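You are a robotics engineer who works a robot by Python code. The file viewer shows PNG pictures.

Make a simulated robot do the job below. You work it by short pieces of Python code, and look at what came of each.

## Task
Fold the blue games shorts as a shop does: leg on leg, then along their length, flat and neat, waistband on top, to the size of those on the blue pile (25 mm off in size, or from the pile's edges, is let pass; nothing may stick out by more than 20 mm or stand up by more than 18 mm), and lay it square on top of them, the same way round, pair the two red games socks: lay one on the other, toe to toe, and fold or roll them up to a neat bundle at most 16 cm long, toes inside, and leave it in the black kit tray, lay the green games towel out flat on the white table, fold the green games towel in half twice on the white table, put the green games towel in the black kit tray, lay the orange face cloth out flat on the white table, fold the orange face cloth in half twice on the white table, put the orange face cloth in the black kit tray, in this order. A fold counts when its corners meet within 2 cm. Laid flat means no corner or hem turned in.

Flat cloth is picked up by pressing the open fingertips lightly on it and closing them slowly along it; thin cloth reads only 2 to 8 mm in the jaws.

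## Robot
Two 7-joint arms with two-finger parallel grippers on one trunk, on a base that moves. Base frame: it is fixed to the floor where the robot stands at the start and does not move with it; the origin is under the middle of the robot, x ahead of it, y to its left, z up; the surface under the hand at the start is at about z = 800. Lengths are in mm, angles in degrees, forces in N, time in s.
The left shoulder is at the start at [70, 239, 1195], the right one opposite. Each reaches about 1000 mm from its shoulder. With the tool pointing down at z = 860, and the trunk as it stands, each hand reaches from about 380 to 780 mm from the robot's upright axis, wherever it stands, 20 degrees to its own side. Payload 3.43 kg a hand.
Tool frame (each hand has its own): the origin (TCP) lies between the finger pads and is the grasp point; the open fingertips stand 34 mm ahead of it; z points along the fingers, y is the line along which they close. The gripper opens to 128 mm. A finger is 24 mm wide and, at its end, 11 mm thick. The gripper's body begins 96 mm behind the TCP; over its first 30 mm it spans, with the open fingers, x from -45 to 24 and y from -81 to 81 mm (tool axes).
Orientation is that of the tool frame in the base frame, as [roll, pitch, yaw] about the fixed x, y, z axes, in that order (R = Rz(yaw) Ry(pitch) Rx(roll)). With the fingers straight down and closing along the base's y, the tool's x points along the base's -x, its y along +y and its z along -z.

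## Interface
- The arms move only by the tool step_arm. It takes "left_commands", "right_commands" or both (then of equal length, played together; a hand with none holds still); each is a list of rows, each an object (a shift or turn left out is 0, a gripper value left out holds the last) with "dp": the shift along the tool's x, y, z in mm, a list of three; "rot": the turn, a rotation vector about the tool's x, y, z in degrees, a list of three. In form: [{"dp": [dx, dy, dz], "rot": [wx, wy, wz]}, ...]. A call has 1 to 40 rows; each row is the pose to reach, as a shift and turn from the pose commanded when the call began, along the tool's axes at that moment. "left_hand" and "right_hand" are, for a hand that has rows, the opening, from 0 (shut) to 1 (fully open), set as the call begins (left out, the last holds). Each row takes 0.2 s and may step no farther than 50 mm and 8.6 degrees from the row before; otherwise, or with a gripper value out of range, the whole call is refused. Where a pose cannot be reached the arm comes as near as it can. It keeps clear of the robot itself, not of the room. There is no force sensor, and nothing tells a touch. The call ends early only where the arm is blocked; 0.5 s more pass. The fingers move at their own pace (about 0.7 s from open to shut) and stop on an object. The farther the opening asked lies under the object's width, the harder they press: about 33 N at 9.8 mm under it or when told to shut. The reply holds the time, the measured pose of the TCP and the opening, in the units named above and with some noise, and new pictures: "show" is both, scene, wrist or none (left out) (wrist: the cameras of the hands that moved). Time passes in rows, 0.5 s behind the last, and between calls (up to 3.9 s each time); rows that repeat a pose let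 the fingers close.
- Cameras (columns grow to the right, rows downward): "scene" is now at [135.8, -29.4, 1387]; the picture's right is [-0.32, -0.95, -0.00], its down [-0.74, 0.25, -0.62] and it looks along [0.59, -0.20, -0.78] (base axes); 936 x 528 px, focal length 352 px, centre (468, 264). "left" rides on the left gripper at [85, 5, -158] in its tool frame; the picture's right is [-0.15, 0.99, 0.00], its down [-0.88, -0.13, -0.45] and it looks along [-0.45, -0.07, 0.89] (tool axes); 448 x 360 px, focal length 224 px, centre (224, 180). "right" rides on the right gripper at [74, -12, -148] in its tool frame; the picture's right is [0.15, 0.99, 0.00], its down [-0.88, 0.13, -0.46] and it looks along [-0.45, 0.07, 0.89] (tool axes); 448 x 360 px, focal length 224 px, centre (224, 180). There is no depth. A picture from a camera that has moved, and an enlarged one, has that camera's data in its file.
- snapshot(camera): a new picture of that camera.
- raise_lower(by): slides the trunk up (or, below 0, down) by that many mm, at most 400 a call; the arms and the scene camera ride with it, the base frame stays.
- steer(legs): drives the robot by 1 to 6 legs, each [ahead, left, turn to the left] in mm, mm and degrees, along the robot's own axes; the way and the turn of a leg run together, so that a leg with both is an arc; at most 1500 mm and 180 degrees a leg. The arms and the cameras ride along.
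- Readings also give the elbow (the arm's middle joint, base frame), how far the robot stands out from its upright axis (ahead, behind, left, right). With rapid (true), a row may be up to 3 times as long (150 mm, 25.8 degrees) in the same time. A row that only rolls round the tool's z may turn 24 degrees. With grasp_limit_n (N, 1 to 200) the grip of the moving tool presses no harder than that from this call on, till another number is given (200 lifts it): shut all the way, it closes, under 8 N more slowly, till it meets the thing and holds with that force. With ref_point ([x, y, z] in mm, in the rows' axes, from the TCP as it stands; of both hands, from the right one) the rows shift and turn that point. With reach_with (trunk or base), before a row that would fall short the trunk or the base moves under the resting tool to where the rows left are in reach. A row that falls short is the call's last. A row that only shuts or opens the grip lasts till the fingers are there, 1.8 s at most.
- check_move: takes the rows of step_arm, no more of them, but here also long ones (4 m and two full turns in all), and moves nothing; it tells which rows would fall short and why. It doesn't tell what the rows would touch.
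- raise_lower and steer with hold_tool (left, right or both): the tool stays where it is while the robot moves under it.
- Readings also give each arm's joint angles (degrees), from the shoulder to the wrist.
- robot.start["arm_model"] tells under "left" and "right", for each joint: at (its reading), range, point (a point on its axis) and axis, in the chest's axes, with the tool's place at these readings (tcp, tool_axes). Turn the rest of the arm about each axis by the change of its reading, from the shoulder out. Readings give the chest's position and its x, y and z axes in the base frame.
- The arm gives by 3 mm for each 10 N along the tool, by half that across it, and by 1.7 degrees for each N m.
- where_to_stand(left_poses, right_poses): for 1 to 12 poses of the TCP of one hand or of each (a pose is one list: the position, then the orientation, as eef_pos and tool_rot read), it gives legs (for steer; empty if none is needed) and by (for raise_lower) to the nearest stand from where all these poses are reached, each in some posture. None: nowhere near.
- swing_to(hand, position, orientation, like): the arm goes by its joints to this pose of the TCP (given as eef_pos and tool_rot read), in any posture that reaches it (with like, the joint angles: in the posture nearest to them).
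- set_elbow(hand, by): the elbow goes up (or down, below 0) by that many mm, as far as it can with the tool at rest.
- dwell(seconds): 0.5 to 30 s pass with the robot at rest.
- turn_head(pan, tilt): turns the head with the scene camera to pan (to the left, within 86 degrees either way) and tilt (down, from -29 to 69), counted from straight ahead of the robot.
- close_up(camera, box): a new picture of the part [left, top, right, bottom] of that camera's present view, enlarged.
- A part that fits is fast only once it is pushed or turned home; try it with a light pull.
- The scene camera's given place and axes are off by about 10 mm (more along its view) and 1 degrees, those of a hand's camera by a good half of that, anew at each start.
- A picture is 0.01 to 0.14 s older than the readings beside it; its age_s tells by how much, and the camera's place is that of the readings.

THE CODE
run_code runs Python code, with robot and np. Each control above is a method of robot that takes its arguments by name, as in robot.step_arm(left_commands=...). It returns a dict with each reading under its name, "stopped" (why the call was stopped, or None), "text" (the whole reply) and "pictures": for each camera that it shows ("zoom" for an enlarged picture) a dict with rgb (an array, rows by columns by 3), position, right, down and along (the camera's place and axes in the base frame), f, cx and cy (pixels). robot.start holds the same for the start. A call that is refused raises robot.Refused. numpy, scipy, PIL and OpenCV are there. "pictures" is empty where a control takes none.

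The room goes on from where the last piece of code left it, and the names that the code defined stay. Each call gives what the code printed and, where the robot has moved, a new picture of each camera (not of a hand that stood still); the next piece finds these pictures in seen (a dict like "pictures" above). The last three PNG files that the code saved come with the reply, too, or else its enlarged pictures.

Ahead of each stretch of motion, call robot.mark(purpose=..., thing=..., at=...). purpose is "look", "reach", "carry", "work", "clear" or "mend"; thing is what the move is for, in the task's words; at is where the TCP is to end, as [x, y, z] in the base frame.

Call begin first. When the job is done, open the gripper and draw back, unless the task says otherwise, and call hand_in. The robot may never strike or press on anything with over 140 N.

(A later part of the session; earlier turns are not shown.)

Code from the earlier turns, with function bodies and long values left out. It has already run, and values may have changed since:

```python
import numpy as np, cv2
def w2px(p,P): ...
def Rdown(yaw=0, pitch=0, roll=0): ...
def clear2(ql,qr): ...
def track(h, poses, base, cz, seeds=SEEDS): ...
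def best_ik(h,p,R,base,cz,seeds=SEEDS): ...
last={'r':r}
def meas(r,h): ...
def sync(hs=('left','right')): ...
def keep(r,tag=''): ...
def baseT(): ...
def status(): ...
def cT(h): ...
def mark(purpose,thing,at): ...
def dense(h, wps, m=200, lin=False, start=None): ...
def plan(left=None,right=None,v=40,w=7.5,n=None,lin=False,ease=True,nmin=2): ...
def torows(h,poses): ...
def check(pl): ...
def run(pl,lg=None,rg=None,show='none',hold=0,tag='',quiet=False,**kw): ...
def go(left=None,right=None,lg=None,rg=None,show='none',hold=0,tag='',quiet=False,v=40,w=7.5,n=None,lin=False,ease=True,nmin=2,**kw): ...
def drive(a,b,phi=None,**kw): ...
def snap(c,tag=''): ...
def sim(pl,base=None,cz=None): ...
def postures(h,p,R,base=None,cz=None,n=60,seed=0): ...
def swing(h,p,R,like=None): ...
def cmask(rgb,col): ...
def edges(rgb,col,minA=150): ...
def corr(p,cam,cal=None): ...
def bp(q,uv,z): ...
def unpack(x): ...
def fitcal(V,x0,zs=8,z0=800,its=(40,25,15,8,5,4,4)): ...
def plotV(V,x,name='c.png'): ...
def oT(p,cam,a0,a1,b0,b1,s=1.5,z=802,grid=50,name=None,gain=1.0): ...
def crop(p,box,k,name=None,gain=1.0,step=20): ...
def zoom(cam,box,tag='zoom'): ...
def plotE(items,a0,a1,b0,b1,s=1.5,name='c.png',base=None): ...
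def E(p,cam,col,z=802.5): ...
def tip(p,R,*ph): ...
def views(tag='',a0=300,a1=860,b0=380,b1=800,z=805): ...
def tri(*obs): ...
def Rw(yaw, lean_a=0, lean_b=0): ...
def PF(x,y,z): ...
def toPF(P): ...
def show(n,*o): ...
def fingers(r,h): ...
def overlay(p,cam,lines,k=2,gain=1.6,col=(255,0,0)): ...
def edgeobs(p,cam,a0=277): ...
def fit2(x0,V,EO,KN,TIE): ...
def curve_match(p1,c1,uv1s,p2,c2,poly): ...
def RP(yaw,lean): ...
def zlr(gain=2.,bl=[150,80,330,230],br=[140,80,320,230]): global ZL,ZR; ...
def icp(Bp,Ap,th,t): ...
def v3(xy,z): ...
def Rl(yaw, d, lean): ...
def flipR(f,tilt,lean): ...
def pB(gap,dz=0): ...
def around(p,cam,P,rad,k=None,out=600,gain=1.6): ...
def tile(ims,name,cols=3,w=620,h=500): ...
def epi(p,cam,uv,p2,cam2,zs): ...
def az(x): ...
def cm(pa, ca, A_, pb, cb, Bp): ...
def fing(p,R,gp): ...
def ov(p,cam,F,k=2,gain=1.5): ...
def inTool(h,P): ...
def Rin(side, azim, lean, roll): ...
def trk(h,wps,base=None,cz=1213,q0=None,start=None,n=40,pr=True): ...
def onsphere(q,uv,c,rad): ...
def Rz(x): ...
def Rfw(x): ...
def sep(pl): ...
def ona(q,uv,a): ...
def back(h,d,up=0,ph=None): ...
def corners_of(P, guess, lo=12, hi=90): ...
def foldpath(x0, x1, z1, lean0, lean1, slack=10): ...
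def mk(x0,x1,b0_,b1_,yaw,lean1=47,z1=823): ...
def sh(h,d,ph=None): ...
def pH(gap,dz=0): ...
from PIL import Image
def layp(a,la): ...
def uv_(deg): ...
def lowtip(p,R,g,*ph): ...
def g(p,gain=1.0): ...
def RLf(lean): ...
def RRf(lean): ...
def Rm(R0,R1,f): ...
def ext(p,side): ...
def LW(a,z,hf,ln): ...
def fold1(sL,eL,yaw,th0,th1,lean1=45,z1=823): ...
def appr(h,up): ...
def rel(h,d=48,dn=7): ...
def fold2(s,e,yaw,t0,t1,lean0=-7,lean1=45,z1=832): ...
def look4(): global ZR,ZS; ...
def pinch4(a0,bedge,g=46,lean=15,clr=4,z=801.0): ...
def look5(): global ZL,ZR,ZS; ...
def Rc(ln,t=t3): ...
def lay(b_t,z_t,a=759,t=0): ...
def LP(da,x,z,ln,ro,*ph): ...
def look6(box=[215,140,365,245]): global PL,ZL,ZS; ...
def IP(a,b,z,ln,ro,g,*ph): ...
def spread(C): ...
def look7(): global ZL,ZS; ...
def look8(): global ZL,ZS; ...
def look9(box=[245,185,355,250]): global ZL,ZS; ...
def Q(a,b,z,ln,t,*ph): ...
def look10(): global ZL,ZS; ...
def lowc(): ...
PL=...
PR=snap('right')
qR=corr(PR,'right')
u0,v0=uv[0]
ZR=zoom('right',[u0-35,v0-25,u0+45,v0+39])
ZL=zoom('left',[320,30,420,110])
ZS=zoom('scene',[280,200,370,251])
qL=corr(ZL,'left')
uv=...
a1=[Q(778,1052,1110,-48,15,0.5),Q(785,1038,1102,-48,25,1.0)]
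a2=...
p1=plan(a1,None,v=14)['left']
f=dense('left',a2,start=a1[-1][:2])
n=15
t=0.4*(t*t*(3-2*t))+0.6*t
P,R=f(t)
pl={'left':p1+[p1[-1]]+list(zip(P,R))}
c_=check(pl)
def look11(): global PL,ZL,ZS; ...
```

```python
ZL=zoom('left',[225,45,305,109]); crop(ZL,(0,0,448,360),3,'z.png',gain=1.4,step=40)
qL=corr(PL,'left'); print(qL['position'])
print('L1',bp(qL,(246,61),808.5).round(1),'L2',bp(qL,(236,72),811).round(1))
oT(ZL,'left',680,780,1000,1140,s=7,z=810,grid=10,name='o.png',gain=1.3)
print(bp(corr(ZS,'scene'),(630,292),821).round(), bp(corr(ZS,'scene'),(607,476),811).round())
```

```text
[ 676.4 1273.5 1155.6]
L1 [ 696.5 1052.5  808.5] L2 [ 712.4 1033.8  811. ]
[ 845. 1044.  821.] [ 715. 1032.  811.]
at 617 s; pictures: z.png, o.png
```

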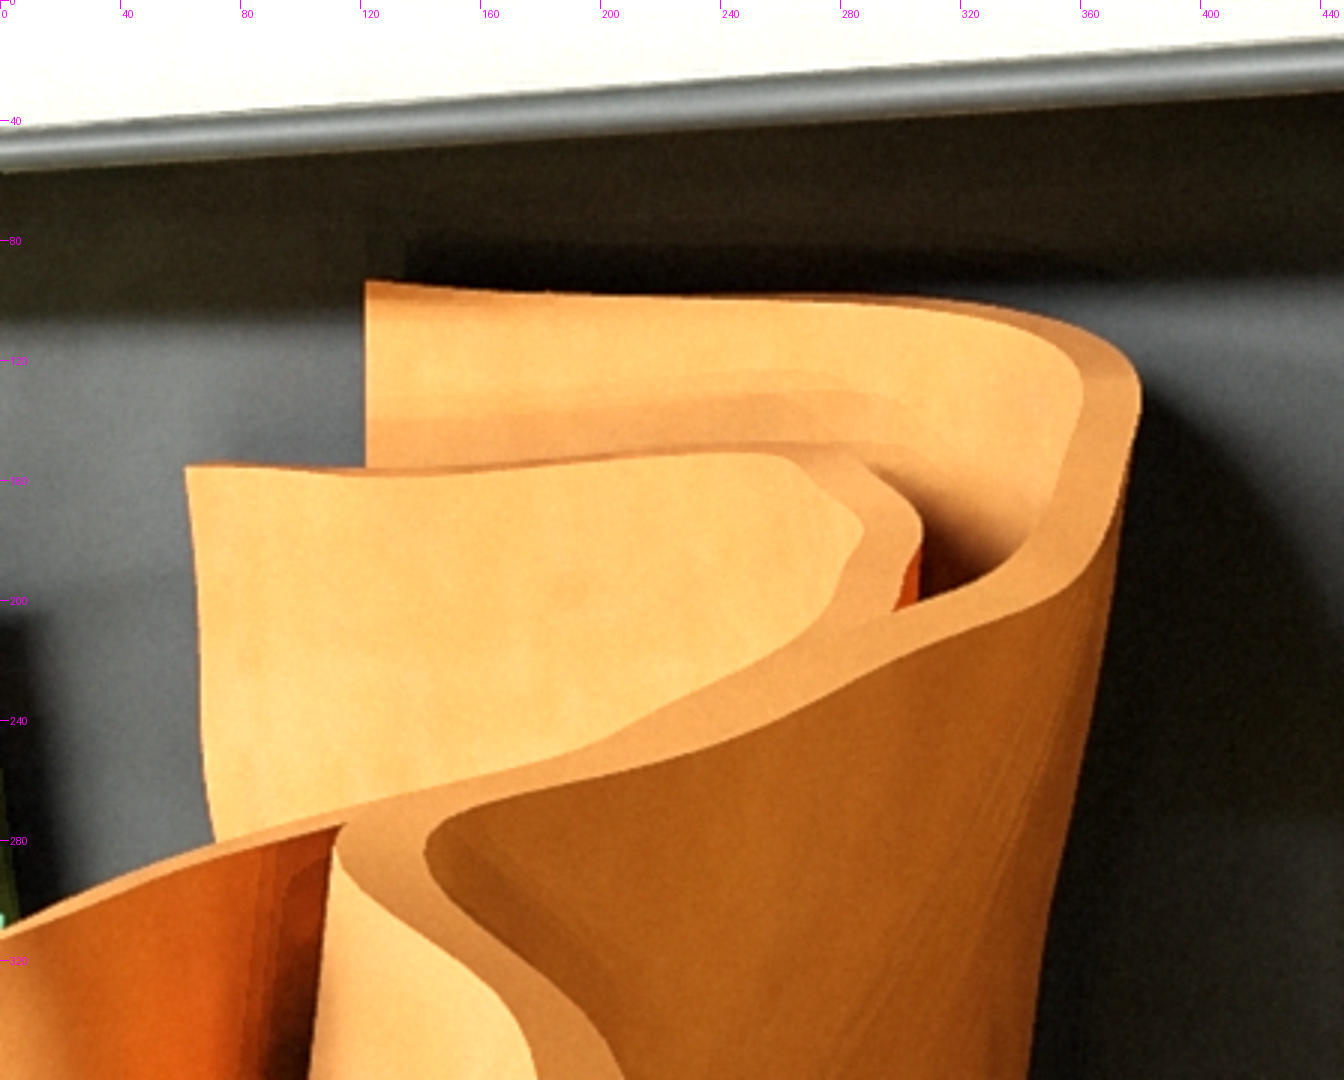

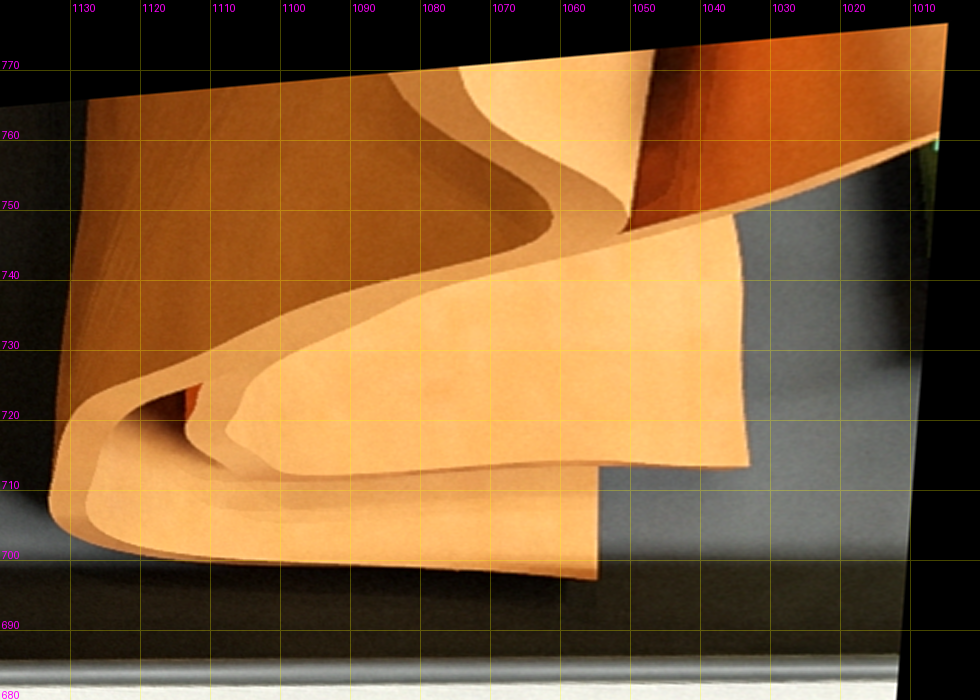

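```python
wp=[Q(772,1170,1025,-42,6,0.5),Q(773,1170,1044,-46,6,1.0)]
pl=plan(wp,None,v=9); c_=check(pl)
def look12():
    global ZL,ZS,PL
    PL=snap('left'); q=corr(PL,'left'); u0,v0=w2px(q,np.array([[725,1075,810.]]))[0]
    ZL=zoom('left',[u0-45,v0-36,u0+45,v0+36]); 
    oT(ZL,'left',680,780,1000,1140,s=7,z=810,grid=10,name='o.png',gain=1.3)
    ZS=zoom('scene',[190,135,400,255]); crop(ZS,(0,0,936,528),2,'zs.png',gain=1.5,step=40)
if 'every row' in c_['text']:
    mark('mend','orange face cloth, draw the second layer in',wp[-1][0])
    run(pl)
    look12()
```

```text
left hand would fall short: row 4, 5, 6 (row 4: the arm is stretched; short by 6.0 mm and 1.0 degrees; the last pose is in reach with the trunk moved by -50.0 mm; with reach_with the robot looks for a place from which the rows are in reach)
at 617 s; pictures: scene
```

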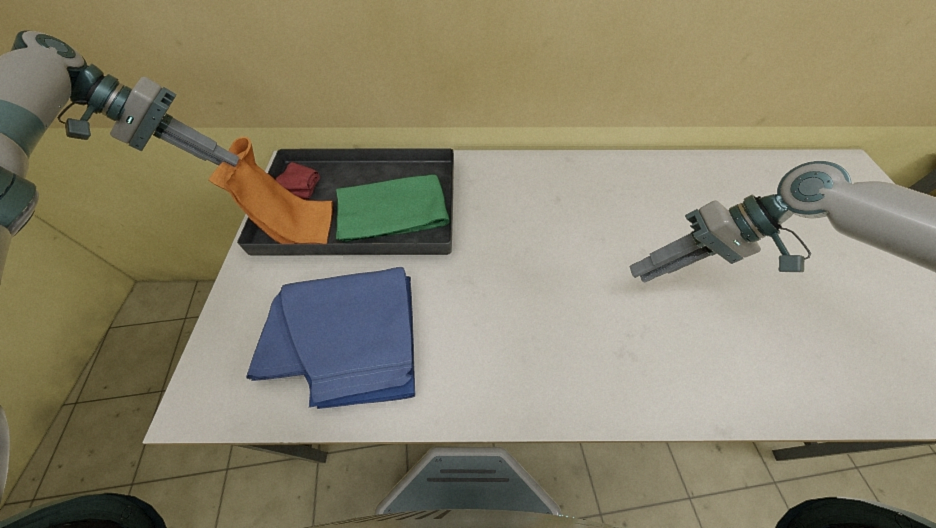

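```python
wp=[Q(772,1166,1028,-38,6,0.5),Q(772,1160,1050,-39,6,1.0)]
pl=plan(wp,None,v=9); c_=check(pl)
if 'every row' in c_['text']:
    mark('mend','orange face cloth, draw the second layer in',wp[-1][0])
    run(pl)
    look12()
```

```text
every row is in reach
left T [ 768.9 1183.1 1075.5] err [-0.8  1.8 -0.9] rot err 0.3 gap 6.2 q [ 75.  47. -62.  34. 109. -96.  -7.] elbow [ 431.5 1215.1 1268. ]
right T [548.1 343.3 965.4] err [0.  2.1 0.9] rot err 0.1 gap 20.2 q [ 52.  71. -70. 106. 109. -60.  20.] elbow [ 256.8   48.  1240. ]
t 619.4 base [ 53.7 686.1   0. ] chest z 1334.3 stopped None
at 620 s; pictures: scene, left, o.png, zs.png
```

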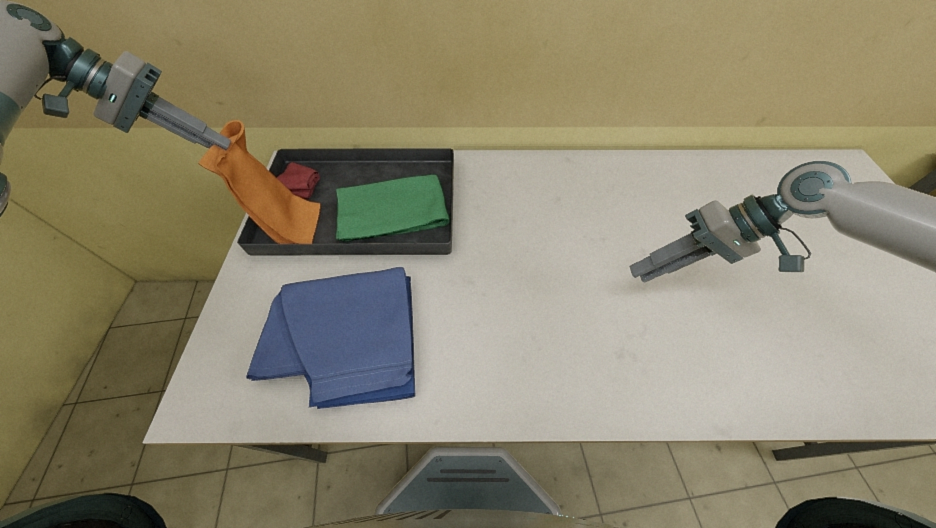

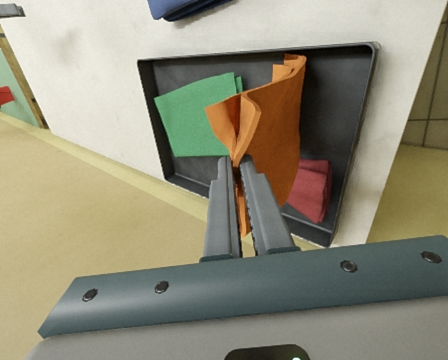

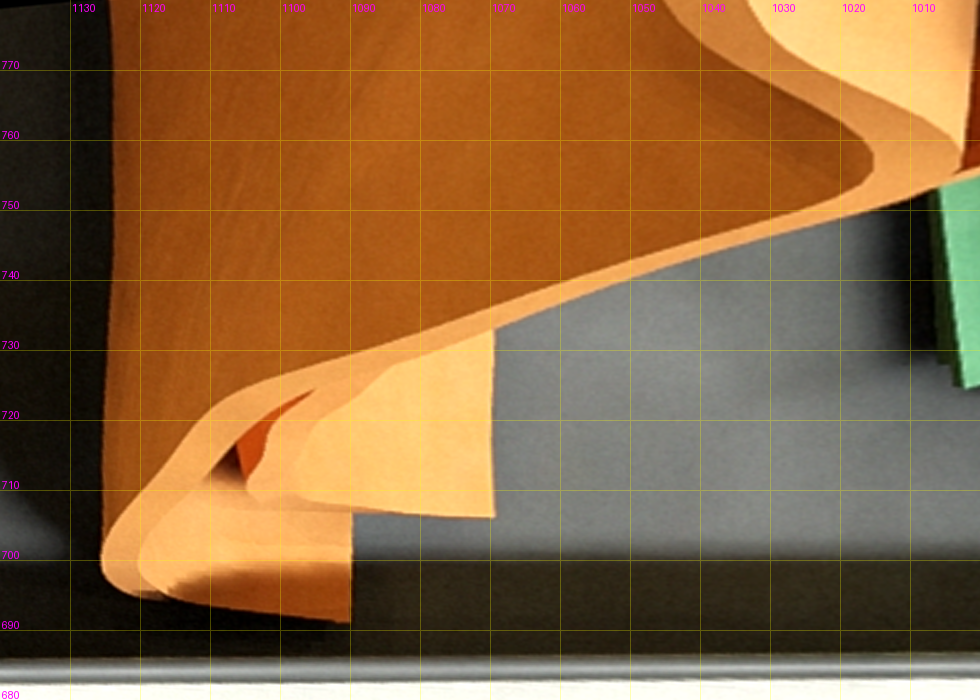

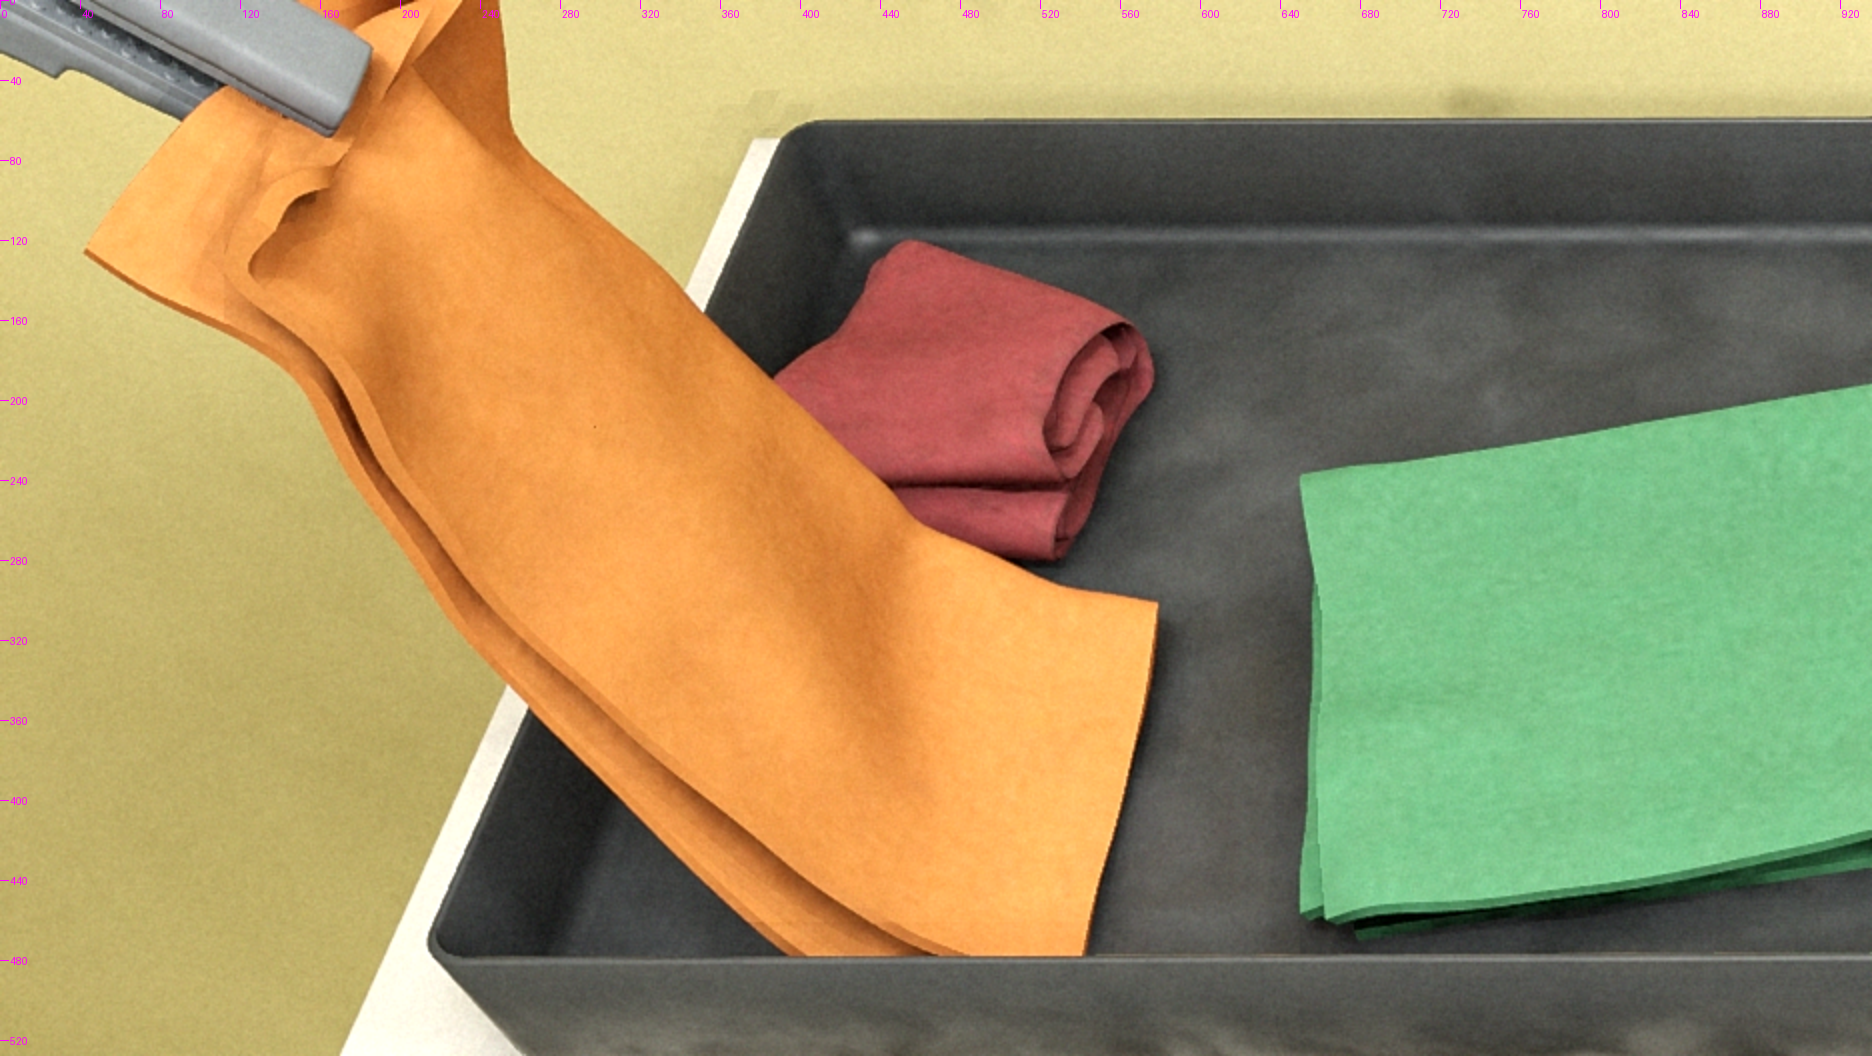

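```python
pR,RR_=cT('right')
for bb in(860,890,920):
  for cz in(1334,1280):
    base=(54,bb,0); st=(pR+[0,bb-686,cz-1334],RR_)
    hv=tip([727,1036,870],Rdown(48)); dn=tip([727,1036,807],Rdown(48))
    e,qs=trk('right',[hv],base=base,cz=cz,start=st,pr=False); e2,qs2=trk('right',[dn],base=base,cz=cz,start=hv,q0=qs[-1],n=5,pr=False)
    e3,q3=track('left',[Q(778,1135,1022,-10,8)],base,cz,[last['r']['left_joint angles']])
    e4,q4=track('left',[Q(765,1198,945,0,6),Q(770,1140,905,25,6),Q(776,1075,835,40,6),Q(779,1035,885,40,6)],base,cz,[q3[-1]])
    print(bb,cz,np.round([e,e2,e3,e4],1),np.round(qs2[-1]),np.round(q3[-1]),np.round(q4[-1]),clear2(q3[-1],qs2[-1]))
```

```text
860 1334 [ 2.2 13.1  0.3  0.2] [ 67. -20. -90.  27.  72. -71.   1.] [ 79.  38. -76.  72.  87. -87.  41.] [  73.   -6. -101.   28.   61.  -99.   45.] (np.float64(53.930581628192186), np.float64(223.2720849256189))
860 1280 [0.5 3.6 0.3 0.5] [ 71. -20. -90.  29.  76. -77.   3.] [ 83.  38. -75.  73.  89. -91.  42.] [  77.   -2. -100.   40.   63. -105.   49.] (np.float64(42.092561564394316), np.float64(233.94088469794605))
890 1334 [0.5 0.5 0.  1.4] [ 67. -20. -91.  23.  75. -73.  -2.] [ 79.  36. -77.  73.  87. -87.  44.] [  71.  -16. -102.   10.   61.  -95.   37.] (np.float64(38.131594596937234), np.float64(224.8624717168973))
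890 1280 [0.5 0.5 0.  0.4] [ 72. -14. -91.  37.  76. -78.   5.] [ 83.  36. -76.  74.  89. -91.  45.] [  77.   -7. -101.   33.   64. -104.   47.] (np.float64(38.13834195139043), np.float64(255.94606766107262))
920 1334 [0.5 0.5 0.  7.5] [ 67. -12. -91.  36.  74. -74.   3.] [ 79.  33. -77.  74.  86. -87.  47.] [  71.  -18. -103.   10.   62.  -95.   39.] (np.float64(37.726371743163796), np.float64(253.3786831806184))
920 1280 [0.5 0.3 0.1 0.4] [ 72.  -9. -91.  46.  75. -79.   8.] [ 83.  33. -76.  74.  88. -91.  48.] [  76.  -14. -102.   22.   64. -102.   43.] (np.float64(37.95406136536508), np.float64(277.39038987433764))
at 620 s; pictures: none, as the robot has not moved
```

```python
mark('mend','orange face cloth, lower corners',[727,1036,880])
drive(57,915,0,hold_tool='left')
```

```text
left T [ 768.4 1180.3 1075.5] err [0. 0. 0.] rot err 0.0 gap 6.2 q [ 70.  47. -66.  75. 109. -75.  27.] elbow [ 429.1 1440.8 1240. ]
right T [553.2 569.6 965.1] err [0. 0. 0.] rot err 0.0 gap 20.2 q [ 52.  71. -70. 106. 109. -61.  20.] elbow [ 262.5  275.2 1240. ]
t 624.6 base [ 55.3 909.2   0. ] chest z 1333.3 stopped None
at 625 s; pictures: scene, right
```

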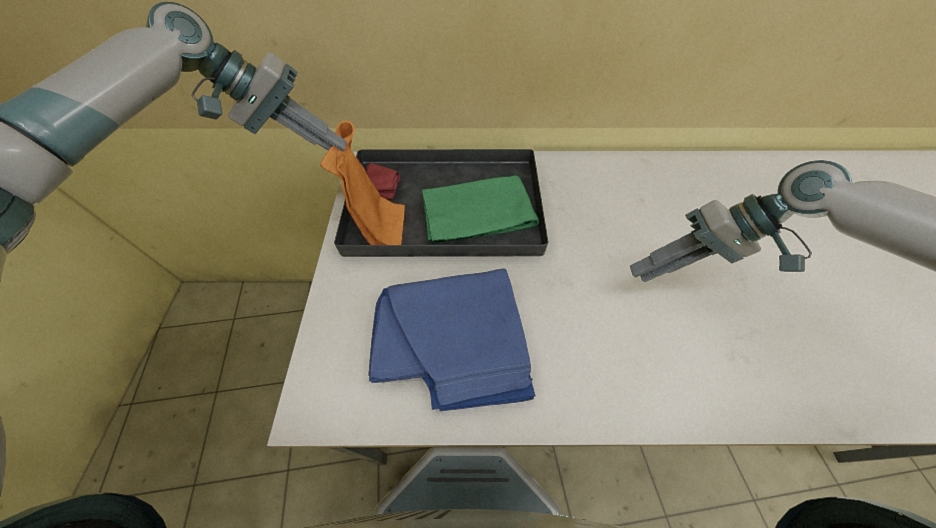

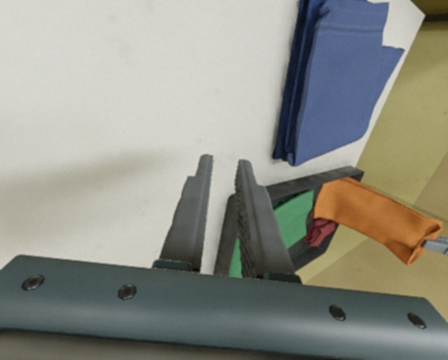

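```python
pR,RR_=cT('right')
preR=tip([690,905,915],Rl(38,az(70),10))
wl=[Q(778,1135,1078,-32,9,0.3),Q(787,1092,1100,-20,14,0.65),Q(792,1058,1103,-10,18,1.0)]
wr=[(0.5*(pR+preR[0])+[0,0,12],Rm(RR_,preR[1],0.5),0.5),preR+(1.0,)]
pl=plan(wl,wr,v=34); print(len(pl['left'])); c_=check(pl); sim(pl)
if 'every row' in c_['text']:
    mark('mend','orange face cloth, set its end back',wl[-1][0])
    run(pl,hold=1)
    PR=snap('right'); qR=corr(PR,'right'); u0,v0=w2px(qR,np.array([[760,1050,830.]]))[0]
    ZR=zoom('right',[u0-80,v0-64,u0+80,v0+64]); crop(ZR,(0,0,448,360),3,'z.png',gain=1.4,step=40)
    ZS=zoom('scene',[340,185,460,253]); crop(ZS,(0,0,936,528),1,'zs.png',gain=1.5,step=40)
    ZL=zoom('left',[190,50,330,162]); crop(ZL,(0,0,448,360),2,'zl.png',gain=1.4,step=40)
```

```text
13
every row is in reach
left ik err 0.5 q end [ 88.  27. -81.  72.  90. -89.  63.]
right ik err 0.2 q end [ 71.  19. -85.  87.  73. -78.  29.]
clear [128.9 364.5]
left T [ 791.1 1064.9 1136.5] err [1.  1.3 0. ] rot err 0.3 gap 6.2 q [ 88.  28. -79.  76.  89. -89.  65.] elbow [ 519.4 1324.6 1323. ]
right T [688.5 898.9 948.5] err [ 0.5 -0.6  0. ] rot err 0.1 gap 20.2 q [ 71.  20. -84.  89.  72. -78.  31.] elbow [ 517.7  556.9 1202. ]
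t 629.0 base [ 55.3 909.1   0. ] chest z 1333.5 stopped None
at 630 s; pictures: scene, right, left, z.png, zs.png, zl.png
```

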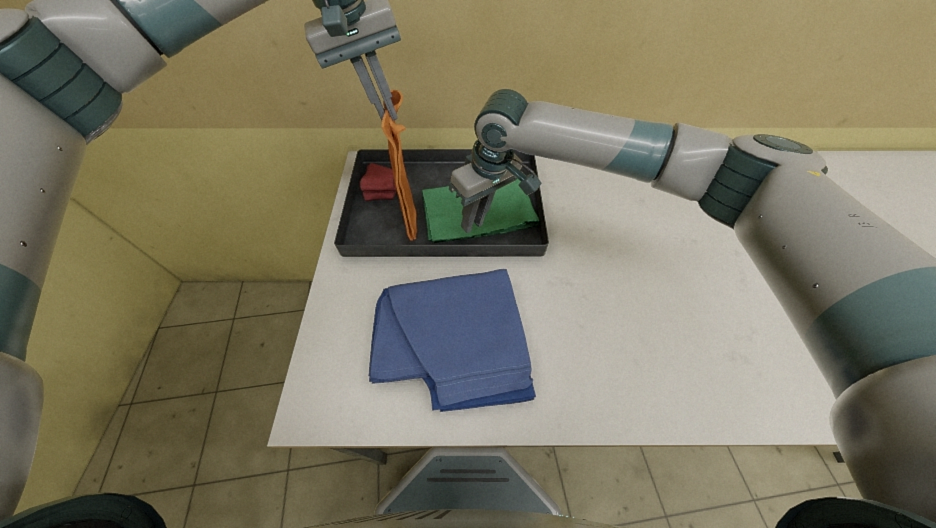

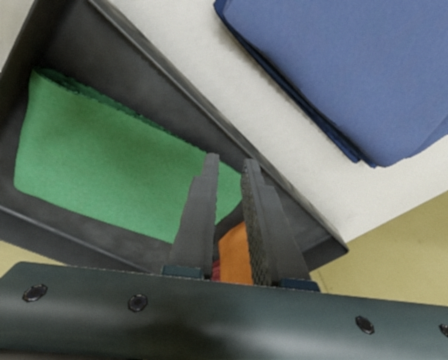

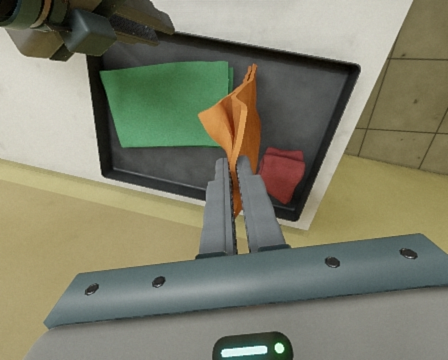

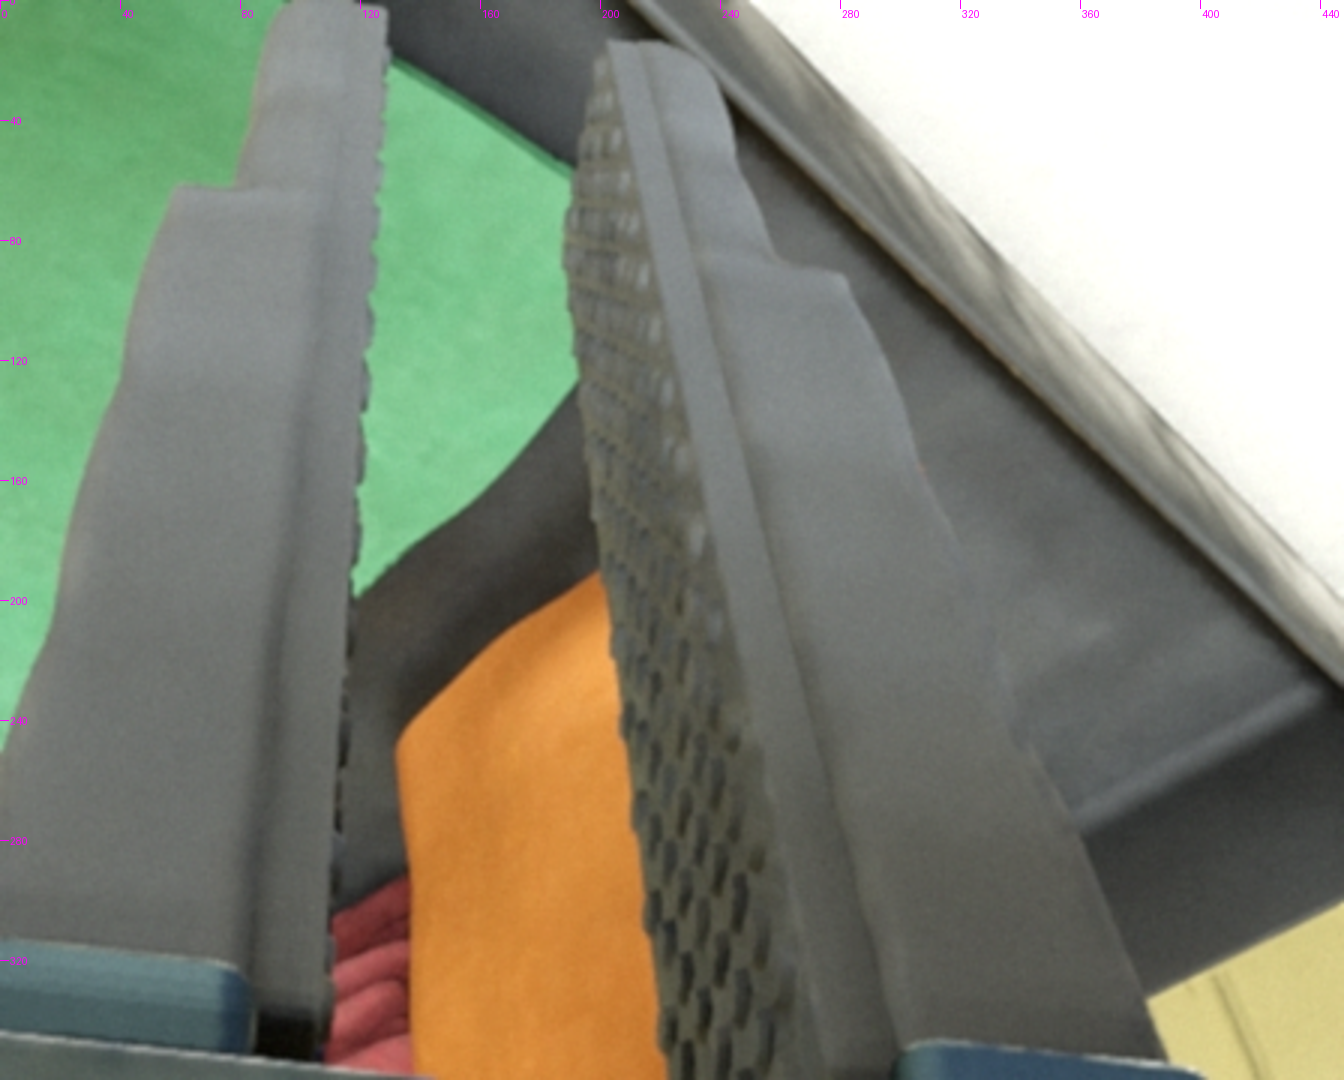

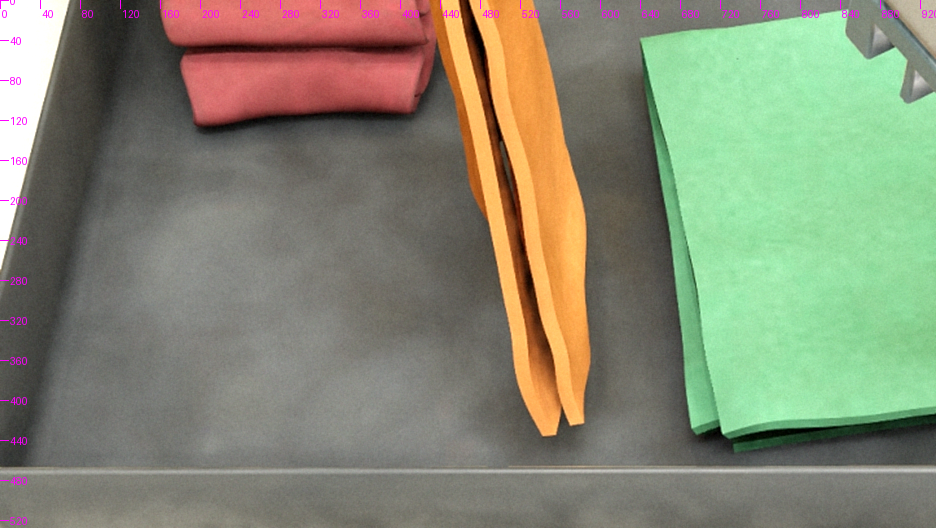

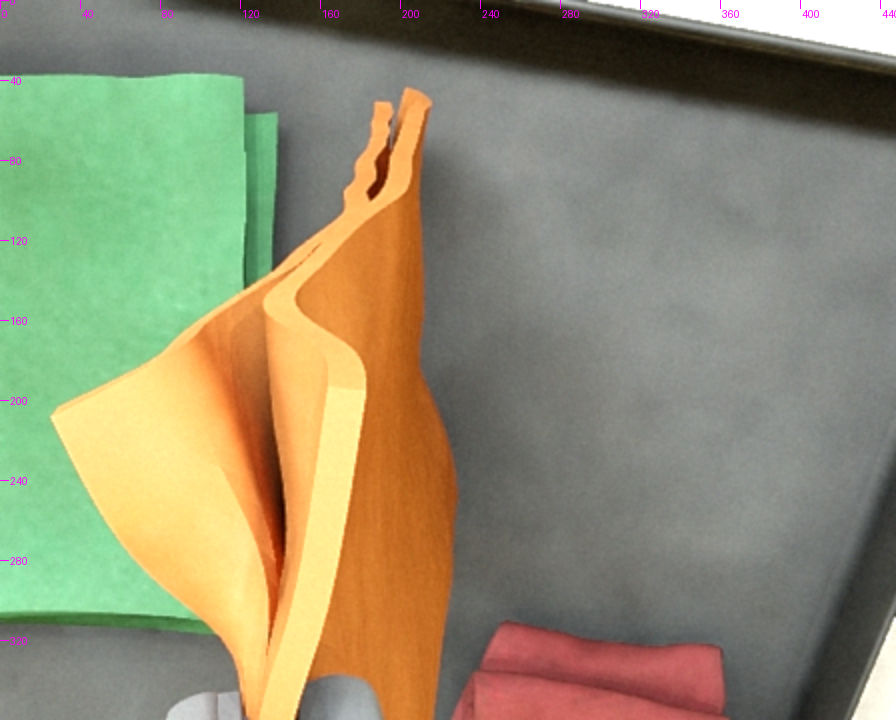

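```python
print('L1',tri((ZS,'scene',(549,434)),(ZL,'left',(206,46))))
print('L2',tri((ZS,'scene',(576,423)),(ZL,'left',(191,52))))
print('tube',tri((ZS,'scene',(540,195)),(ZR,'right',(133,248))))
qR=corr(ZR,'right')
for uv in((133,248),(165,213),(200,191)): print(uv,bp(qR,uv,826).round())
ZL2=zoom('left',[235,55,275,87]); crop(ZL2,(0,0,448,360),2,'zl.png',gain=1.4,step=40)
```

```text
L1 (array([ 711.1, 1048.2,  832.1]), np.float64(1.2121520467721307))
L2 (array([ 715.5, 1040.4,  831.9]), np.float64(1.1108142334689708))
tube (array([ 843.4, 1068.7,  806.9]), np.float64(9.163690466014934))
(133, 248) [ 839. 1057.  826.]
(165, 213) [ 804. 1047.  826.]
(200, 191) [ 777. 1048.  826.]
at 630 s; pictures: zl.png
```

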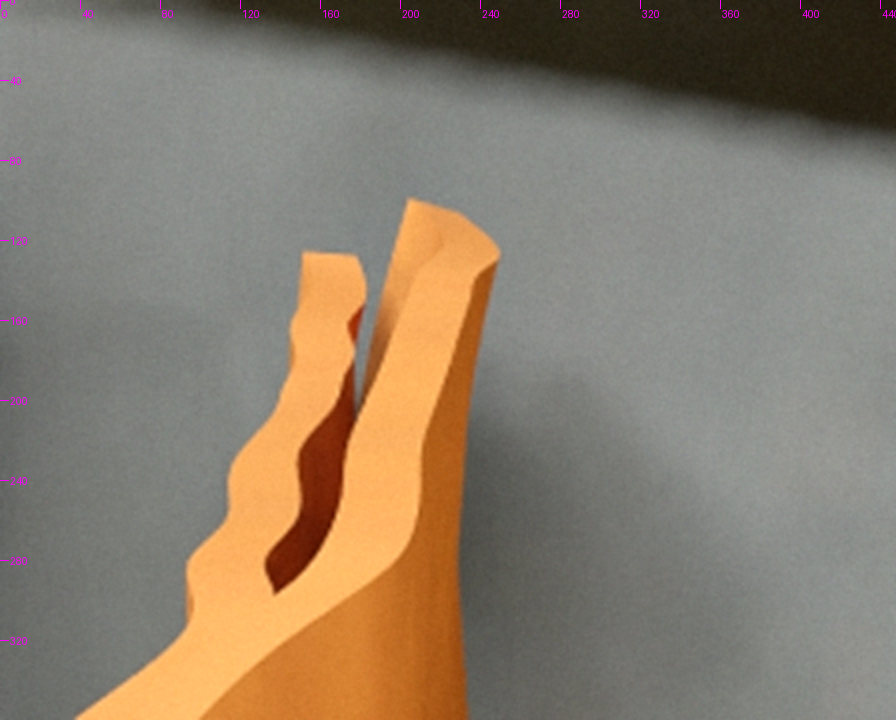

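```python
a2=[Q(794,1051,1091,-10,18,0.13),Q(794,1055,1082,-10,18,0.24),Q(791,1073,1073,-11,16,0.4),Q(785,1102,1058,-13,13,0.6),Q(777,1132,1036,-16,9,0.8),Q(770,1159,1006,-18,6,1.0)]
f=dense('left',a2); n=15; t=np.arange(1,n+1)/n; t=0.4*(t*t*(3-2*t))+0.6*t
P,R=f(t); pl={'left':list(zip(P,R))}
c_=check(pl)
if 'every row' in c_['text']:
    mark('mend','orange face cloth, lay the lower half again',a2[-1][0])
    run(pl)
    PL=snap('left'); q=corr(PL,'left'); u0,v0=w2px(q,np.array([[735,1075,810.]]))[0]
    ZL=zoom('left',[u0-50,v0-40,u0+50,v0+40]); oT(ZL,'left',680,790,1000,1140,s=7,z=811,grid=10,name='o.png',gain=1.3)
    ZS=zoom('scene',[310,150,490,252]); crop(ZS,(0,0,936,528),2,'zs.png',gain=1.5,step=40)
```

```text
every row is in reach
left T [ 769.5 1171.  1038. ] err [ 0.6  1.5 -0.3] rot err 0.3 gap 6.2 q [ 77.  42. -78.  78.  93. -80.  40.] elbow [ 461.7 1409.4 1264. ]
right T [688.2 899.3 948.6] err [ 0.2 -0.2  0.1] rot err 0.1 gap 20.2 q [ 71.  20. -84.  89.  72. -78.  31.] elbow [ 517.7  556.9 1202. ]
t 633.9 base [ 55.3 909.1   0. ] chest z 1333.8 stopped None
at 634 s; pictures: scene, left, o.png, zs.png
```

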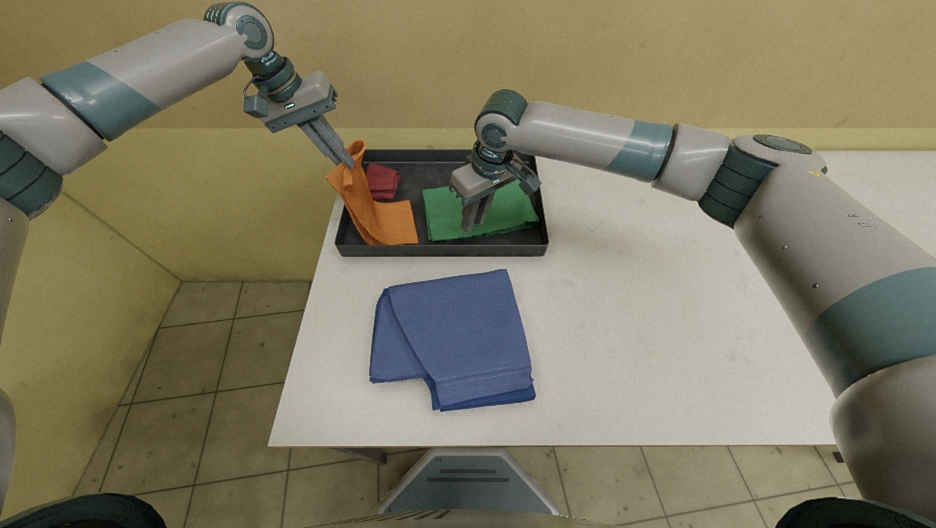

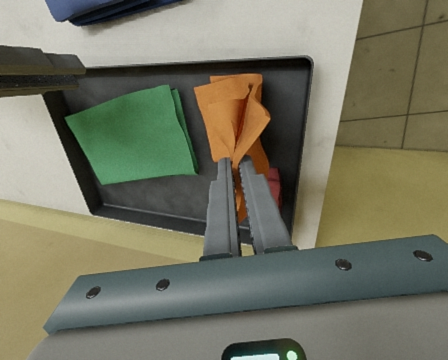

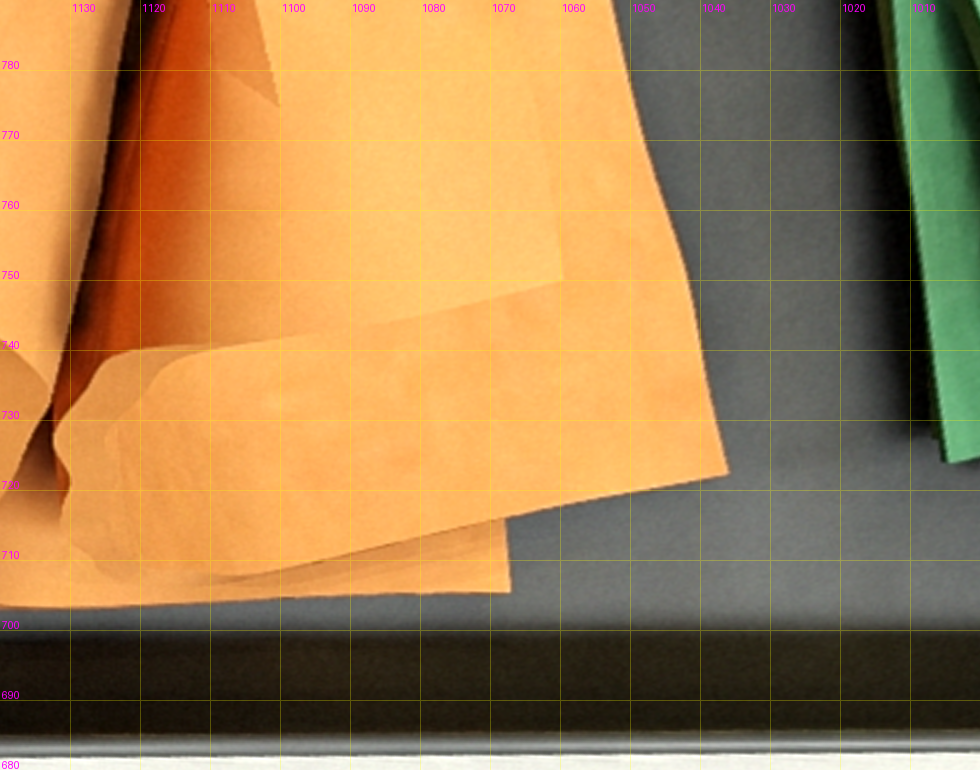

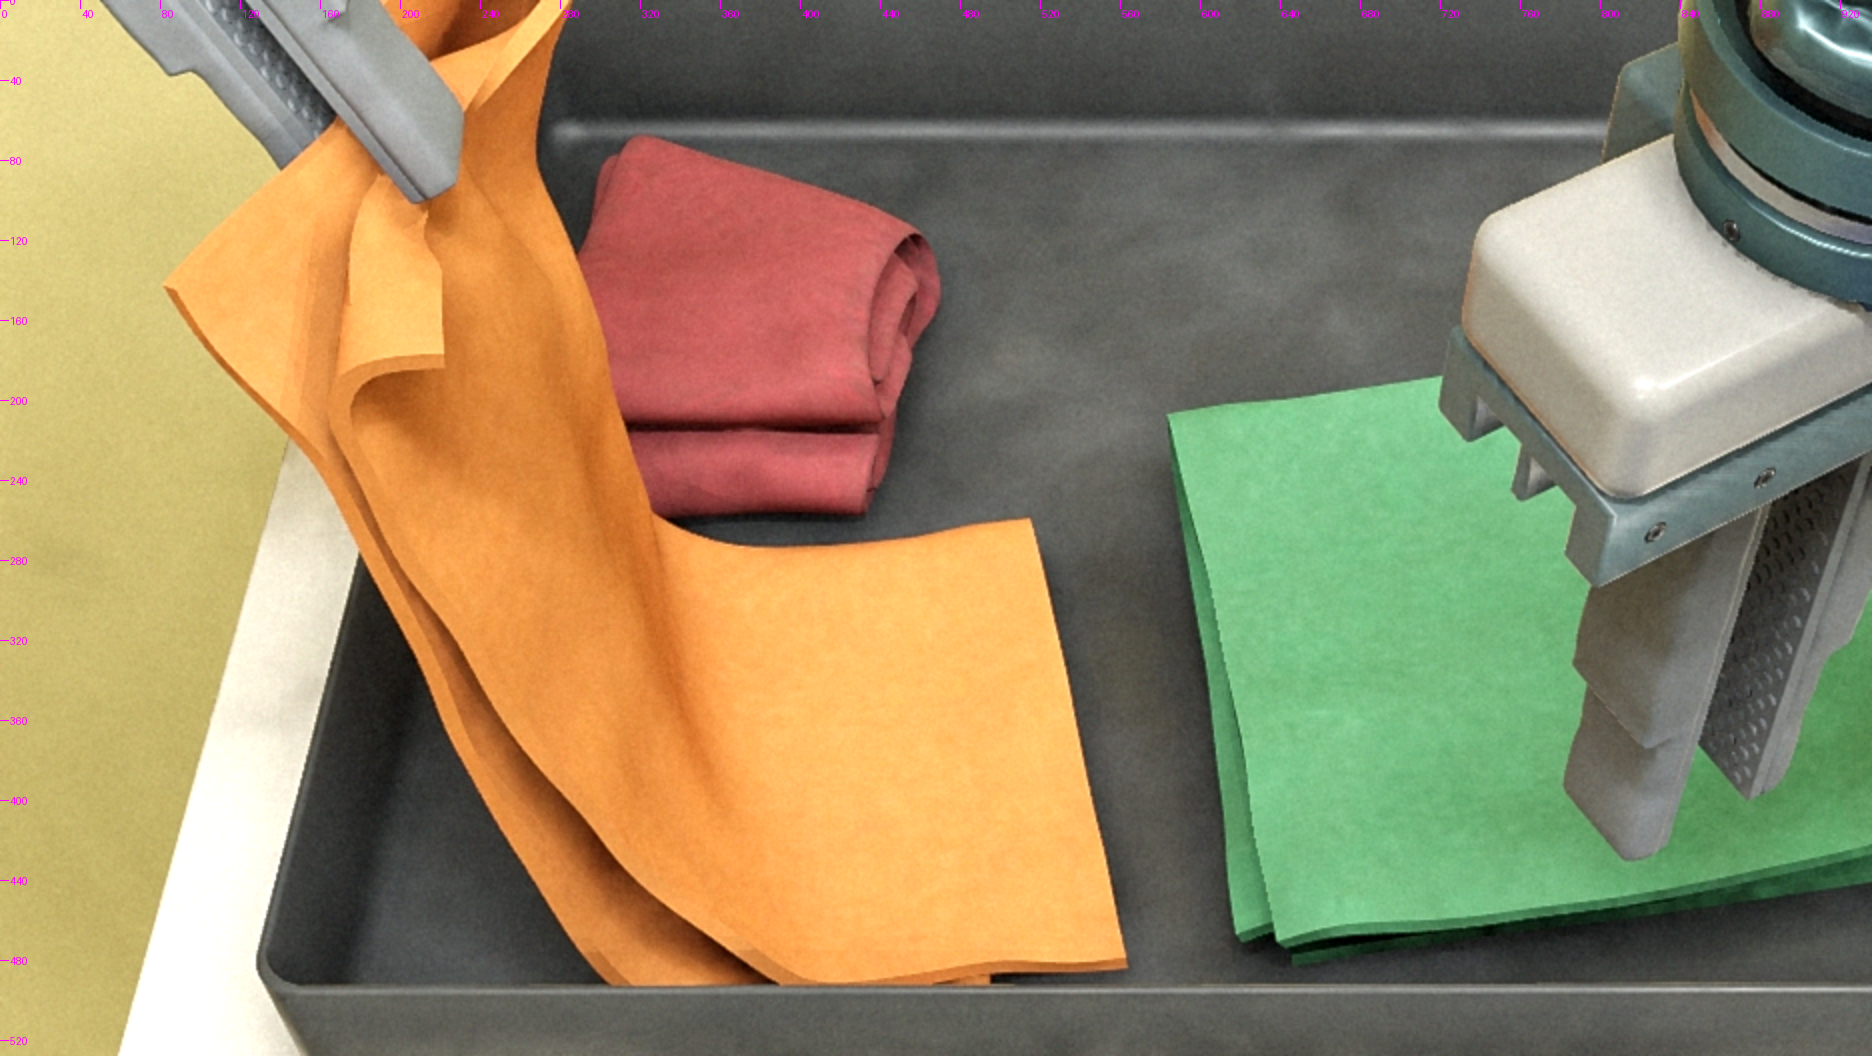

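```python
ps=snap('scene'); pz=zoom('scene',[310,150,490,252]); pl_=snap('left'); pr_=snap('right')
Image.fromarray(pz['rgb']).save('z.png')
oT(pl_,'left',660,900,980,1230,s=3.5,z=810,grid=20,name='ol.png',gain=1.3)
Image.fromarray(np.hstack([pl_['rgb'],pr_['rgb']])).resize((1792,720),Image.BICUBIC).save('h.png')
status()
```

```text
left T [ 769.5 1171.  1038. ] err [ 0.6  1.5 -0.3] rot err 0.3 gap 6.2 q [ 77.  42. -78.  78.  93. -80.  40.] elbow [ 461.7 1409.4 1264. ]
right T [688.2 899.3 948.6] err [ 0.2 -0.2  0.1] rot err 0.1 gap 20.2 q [ 71.  20. -84.  89.  72. -78.  31.] elbow [ 517.7  556.9 1202. ]
t 633.9 base [ 55.3 909.1   0. ] chest z 1333.8 stopped None
at 634 s; pictures: z.png, ol.png, h.png
```

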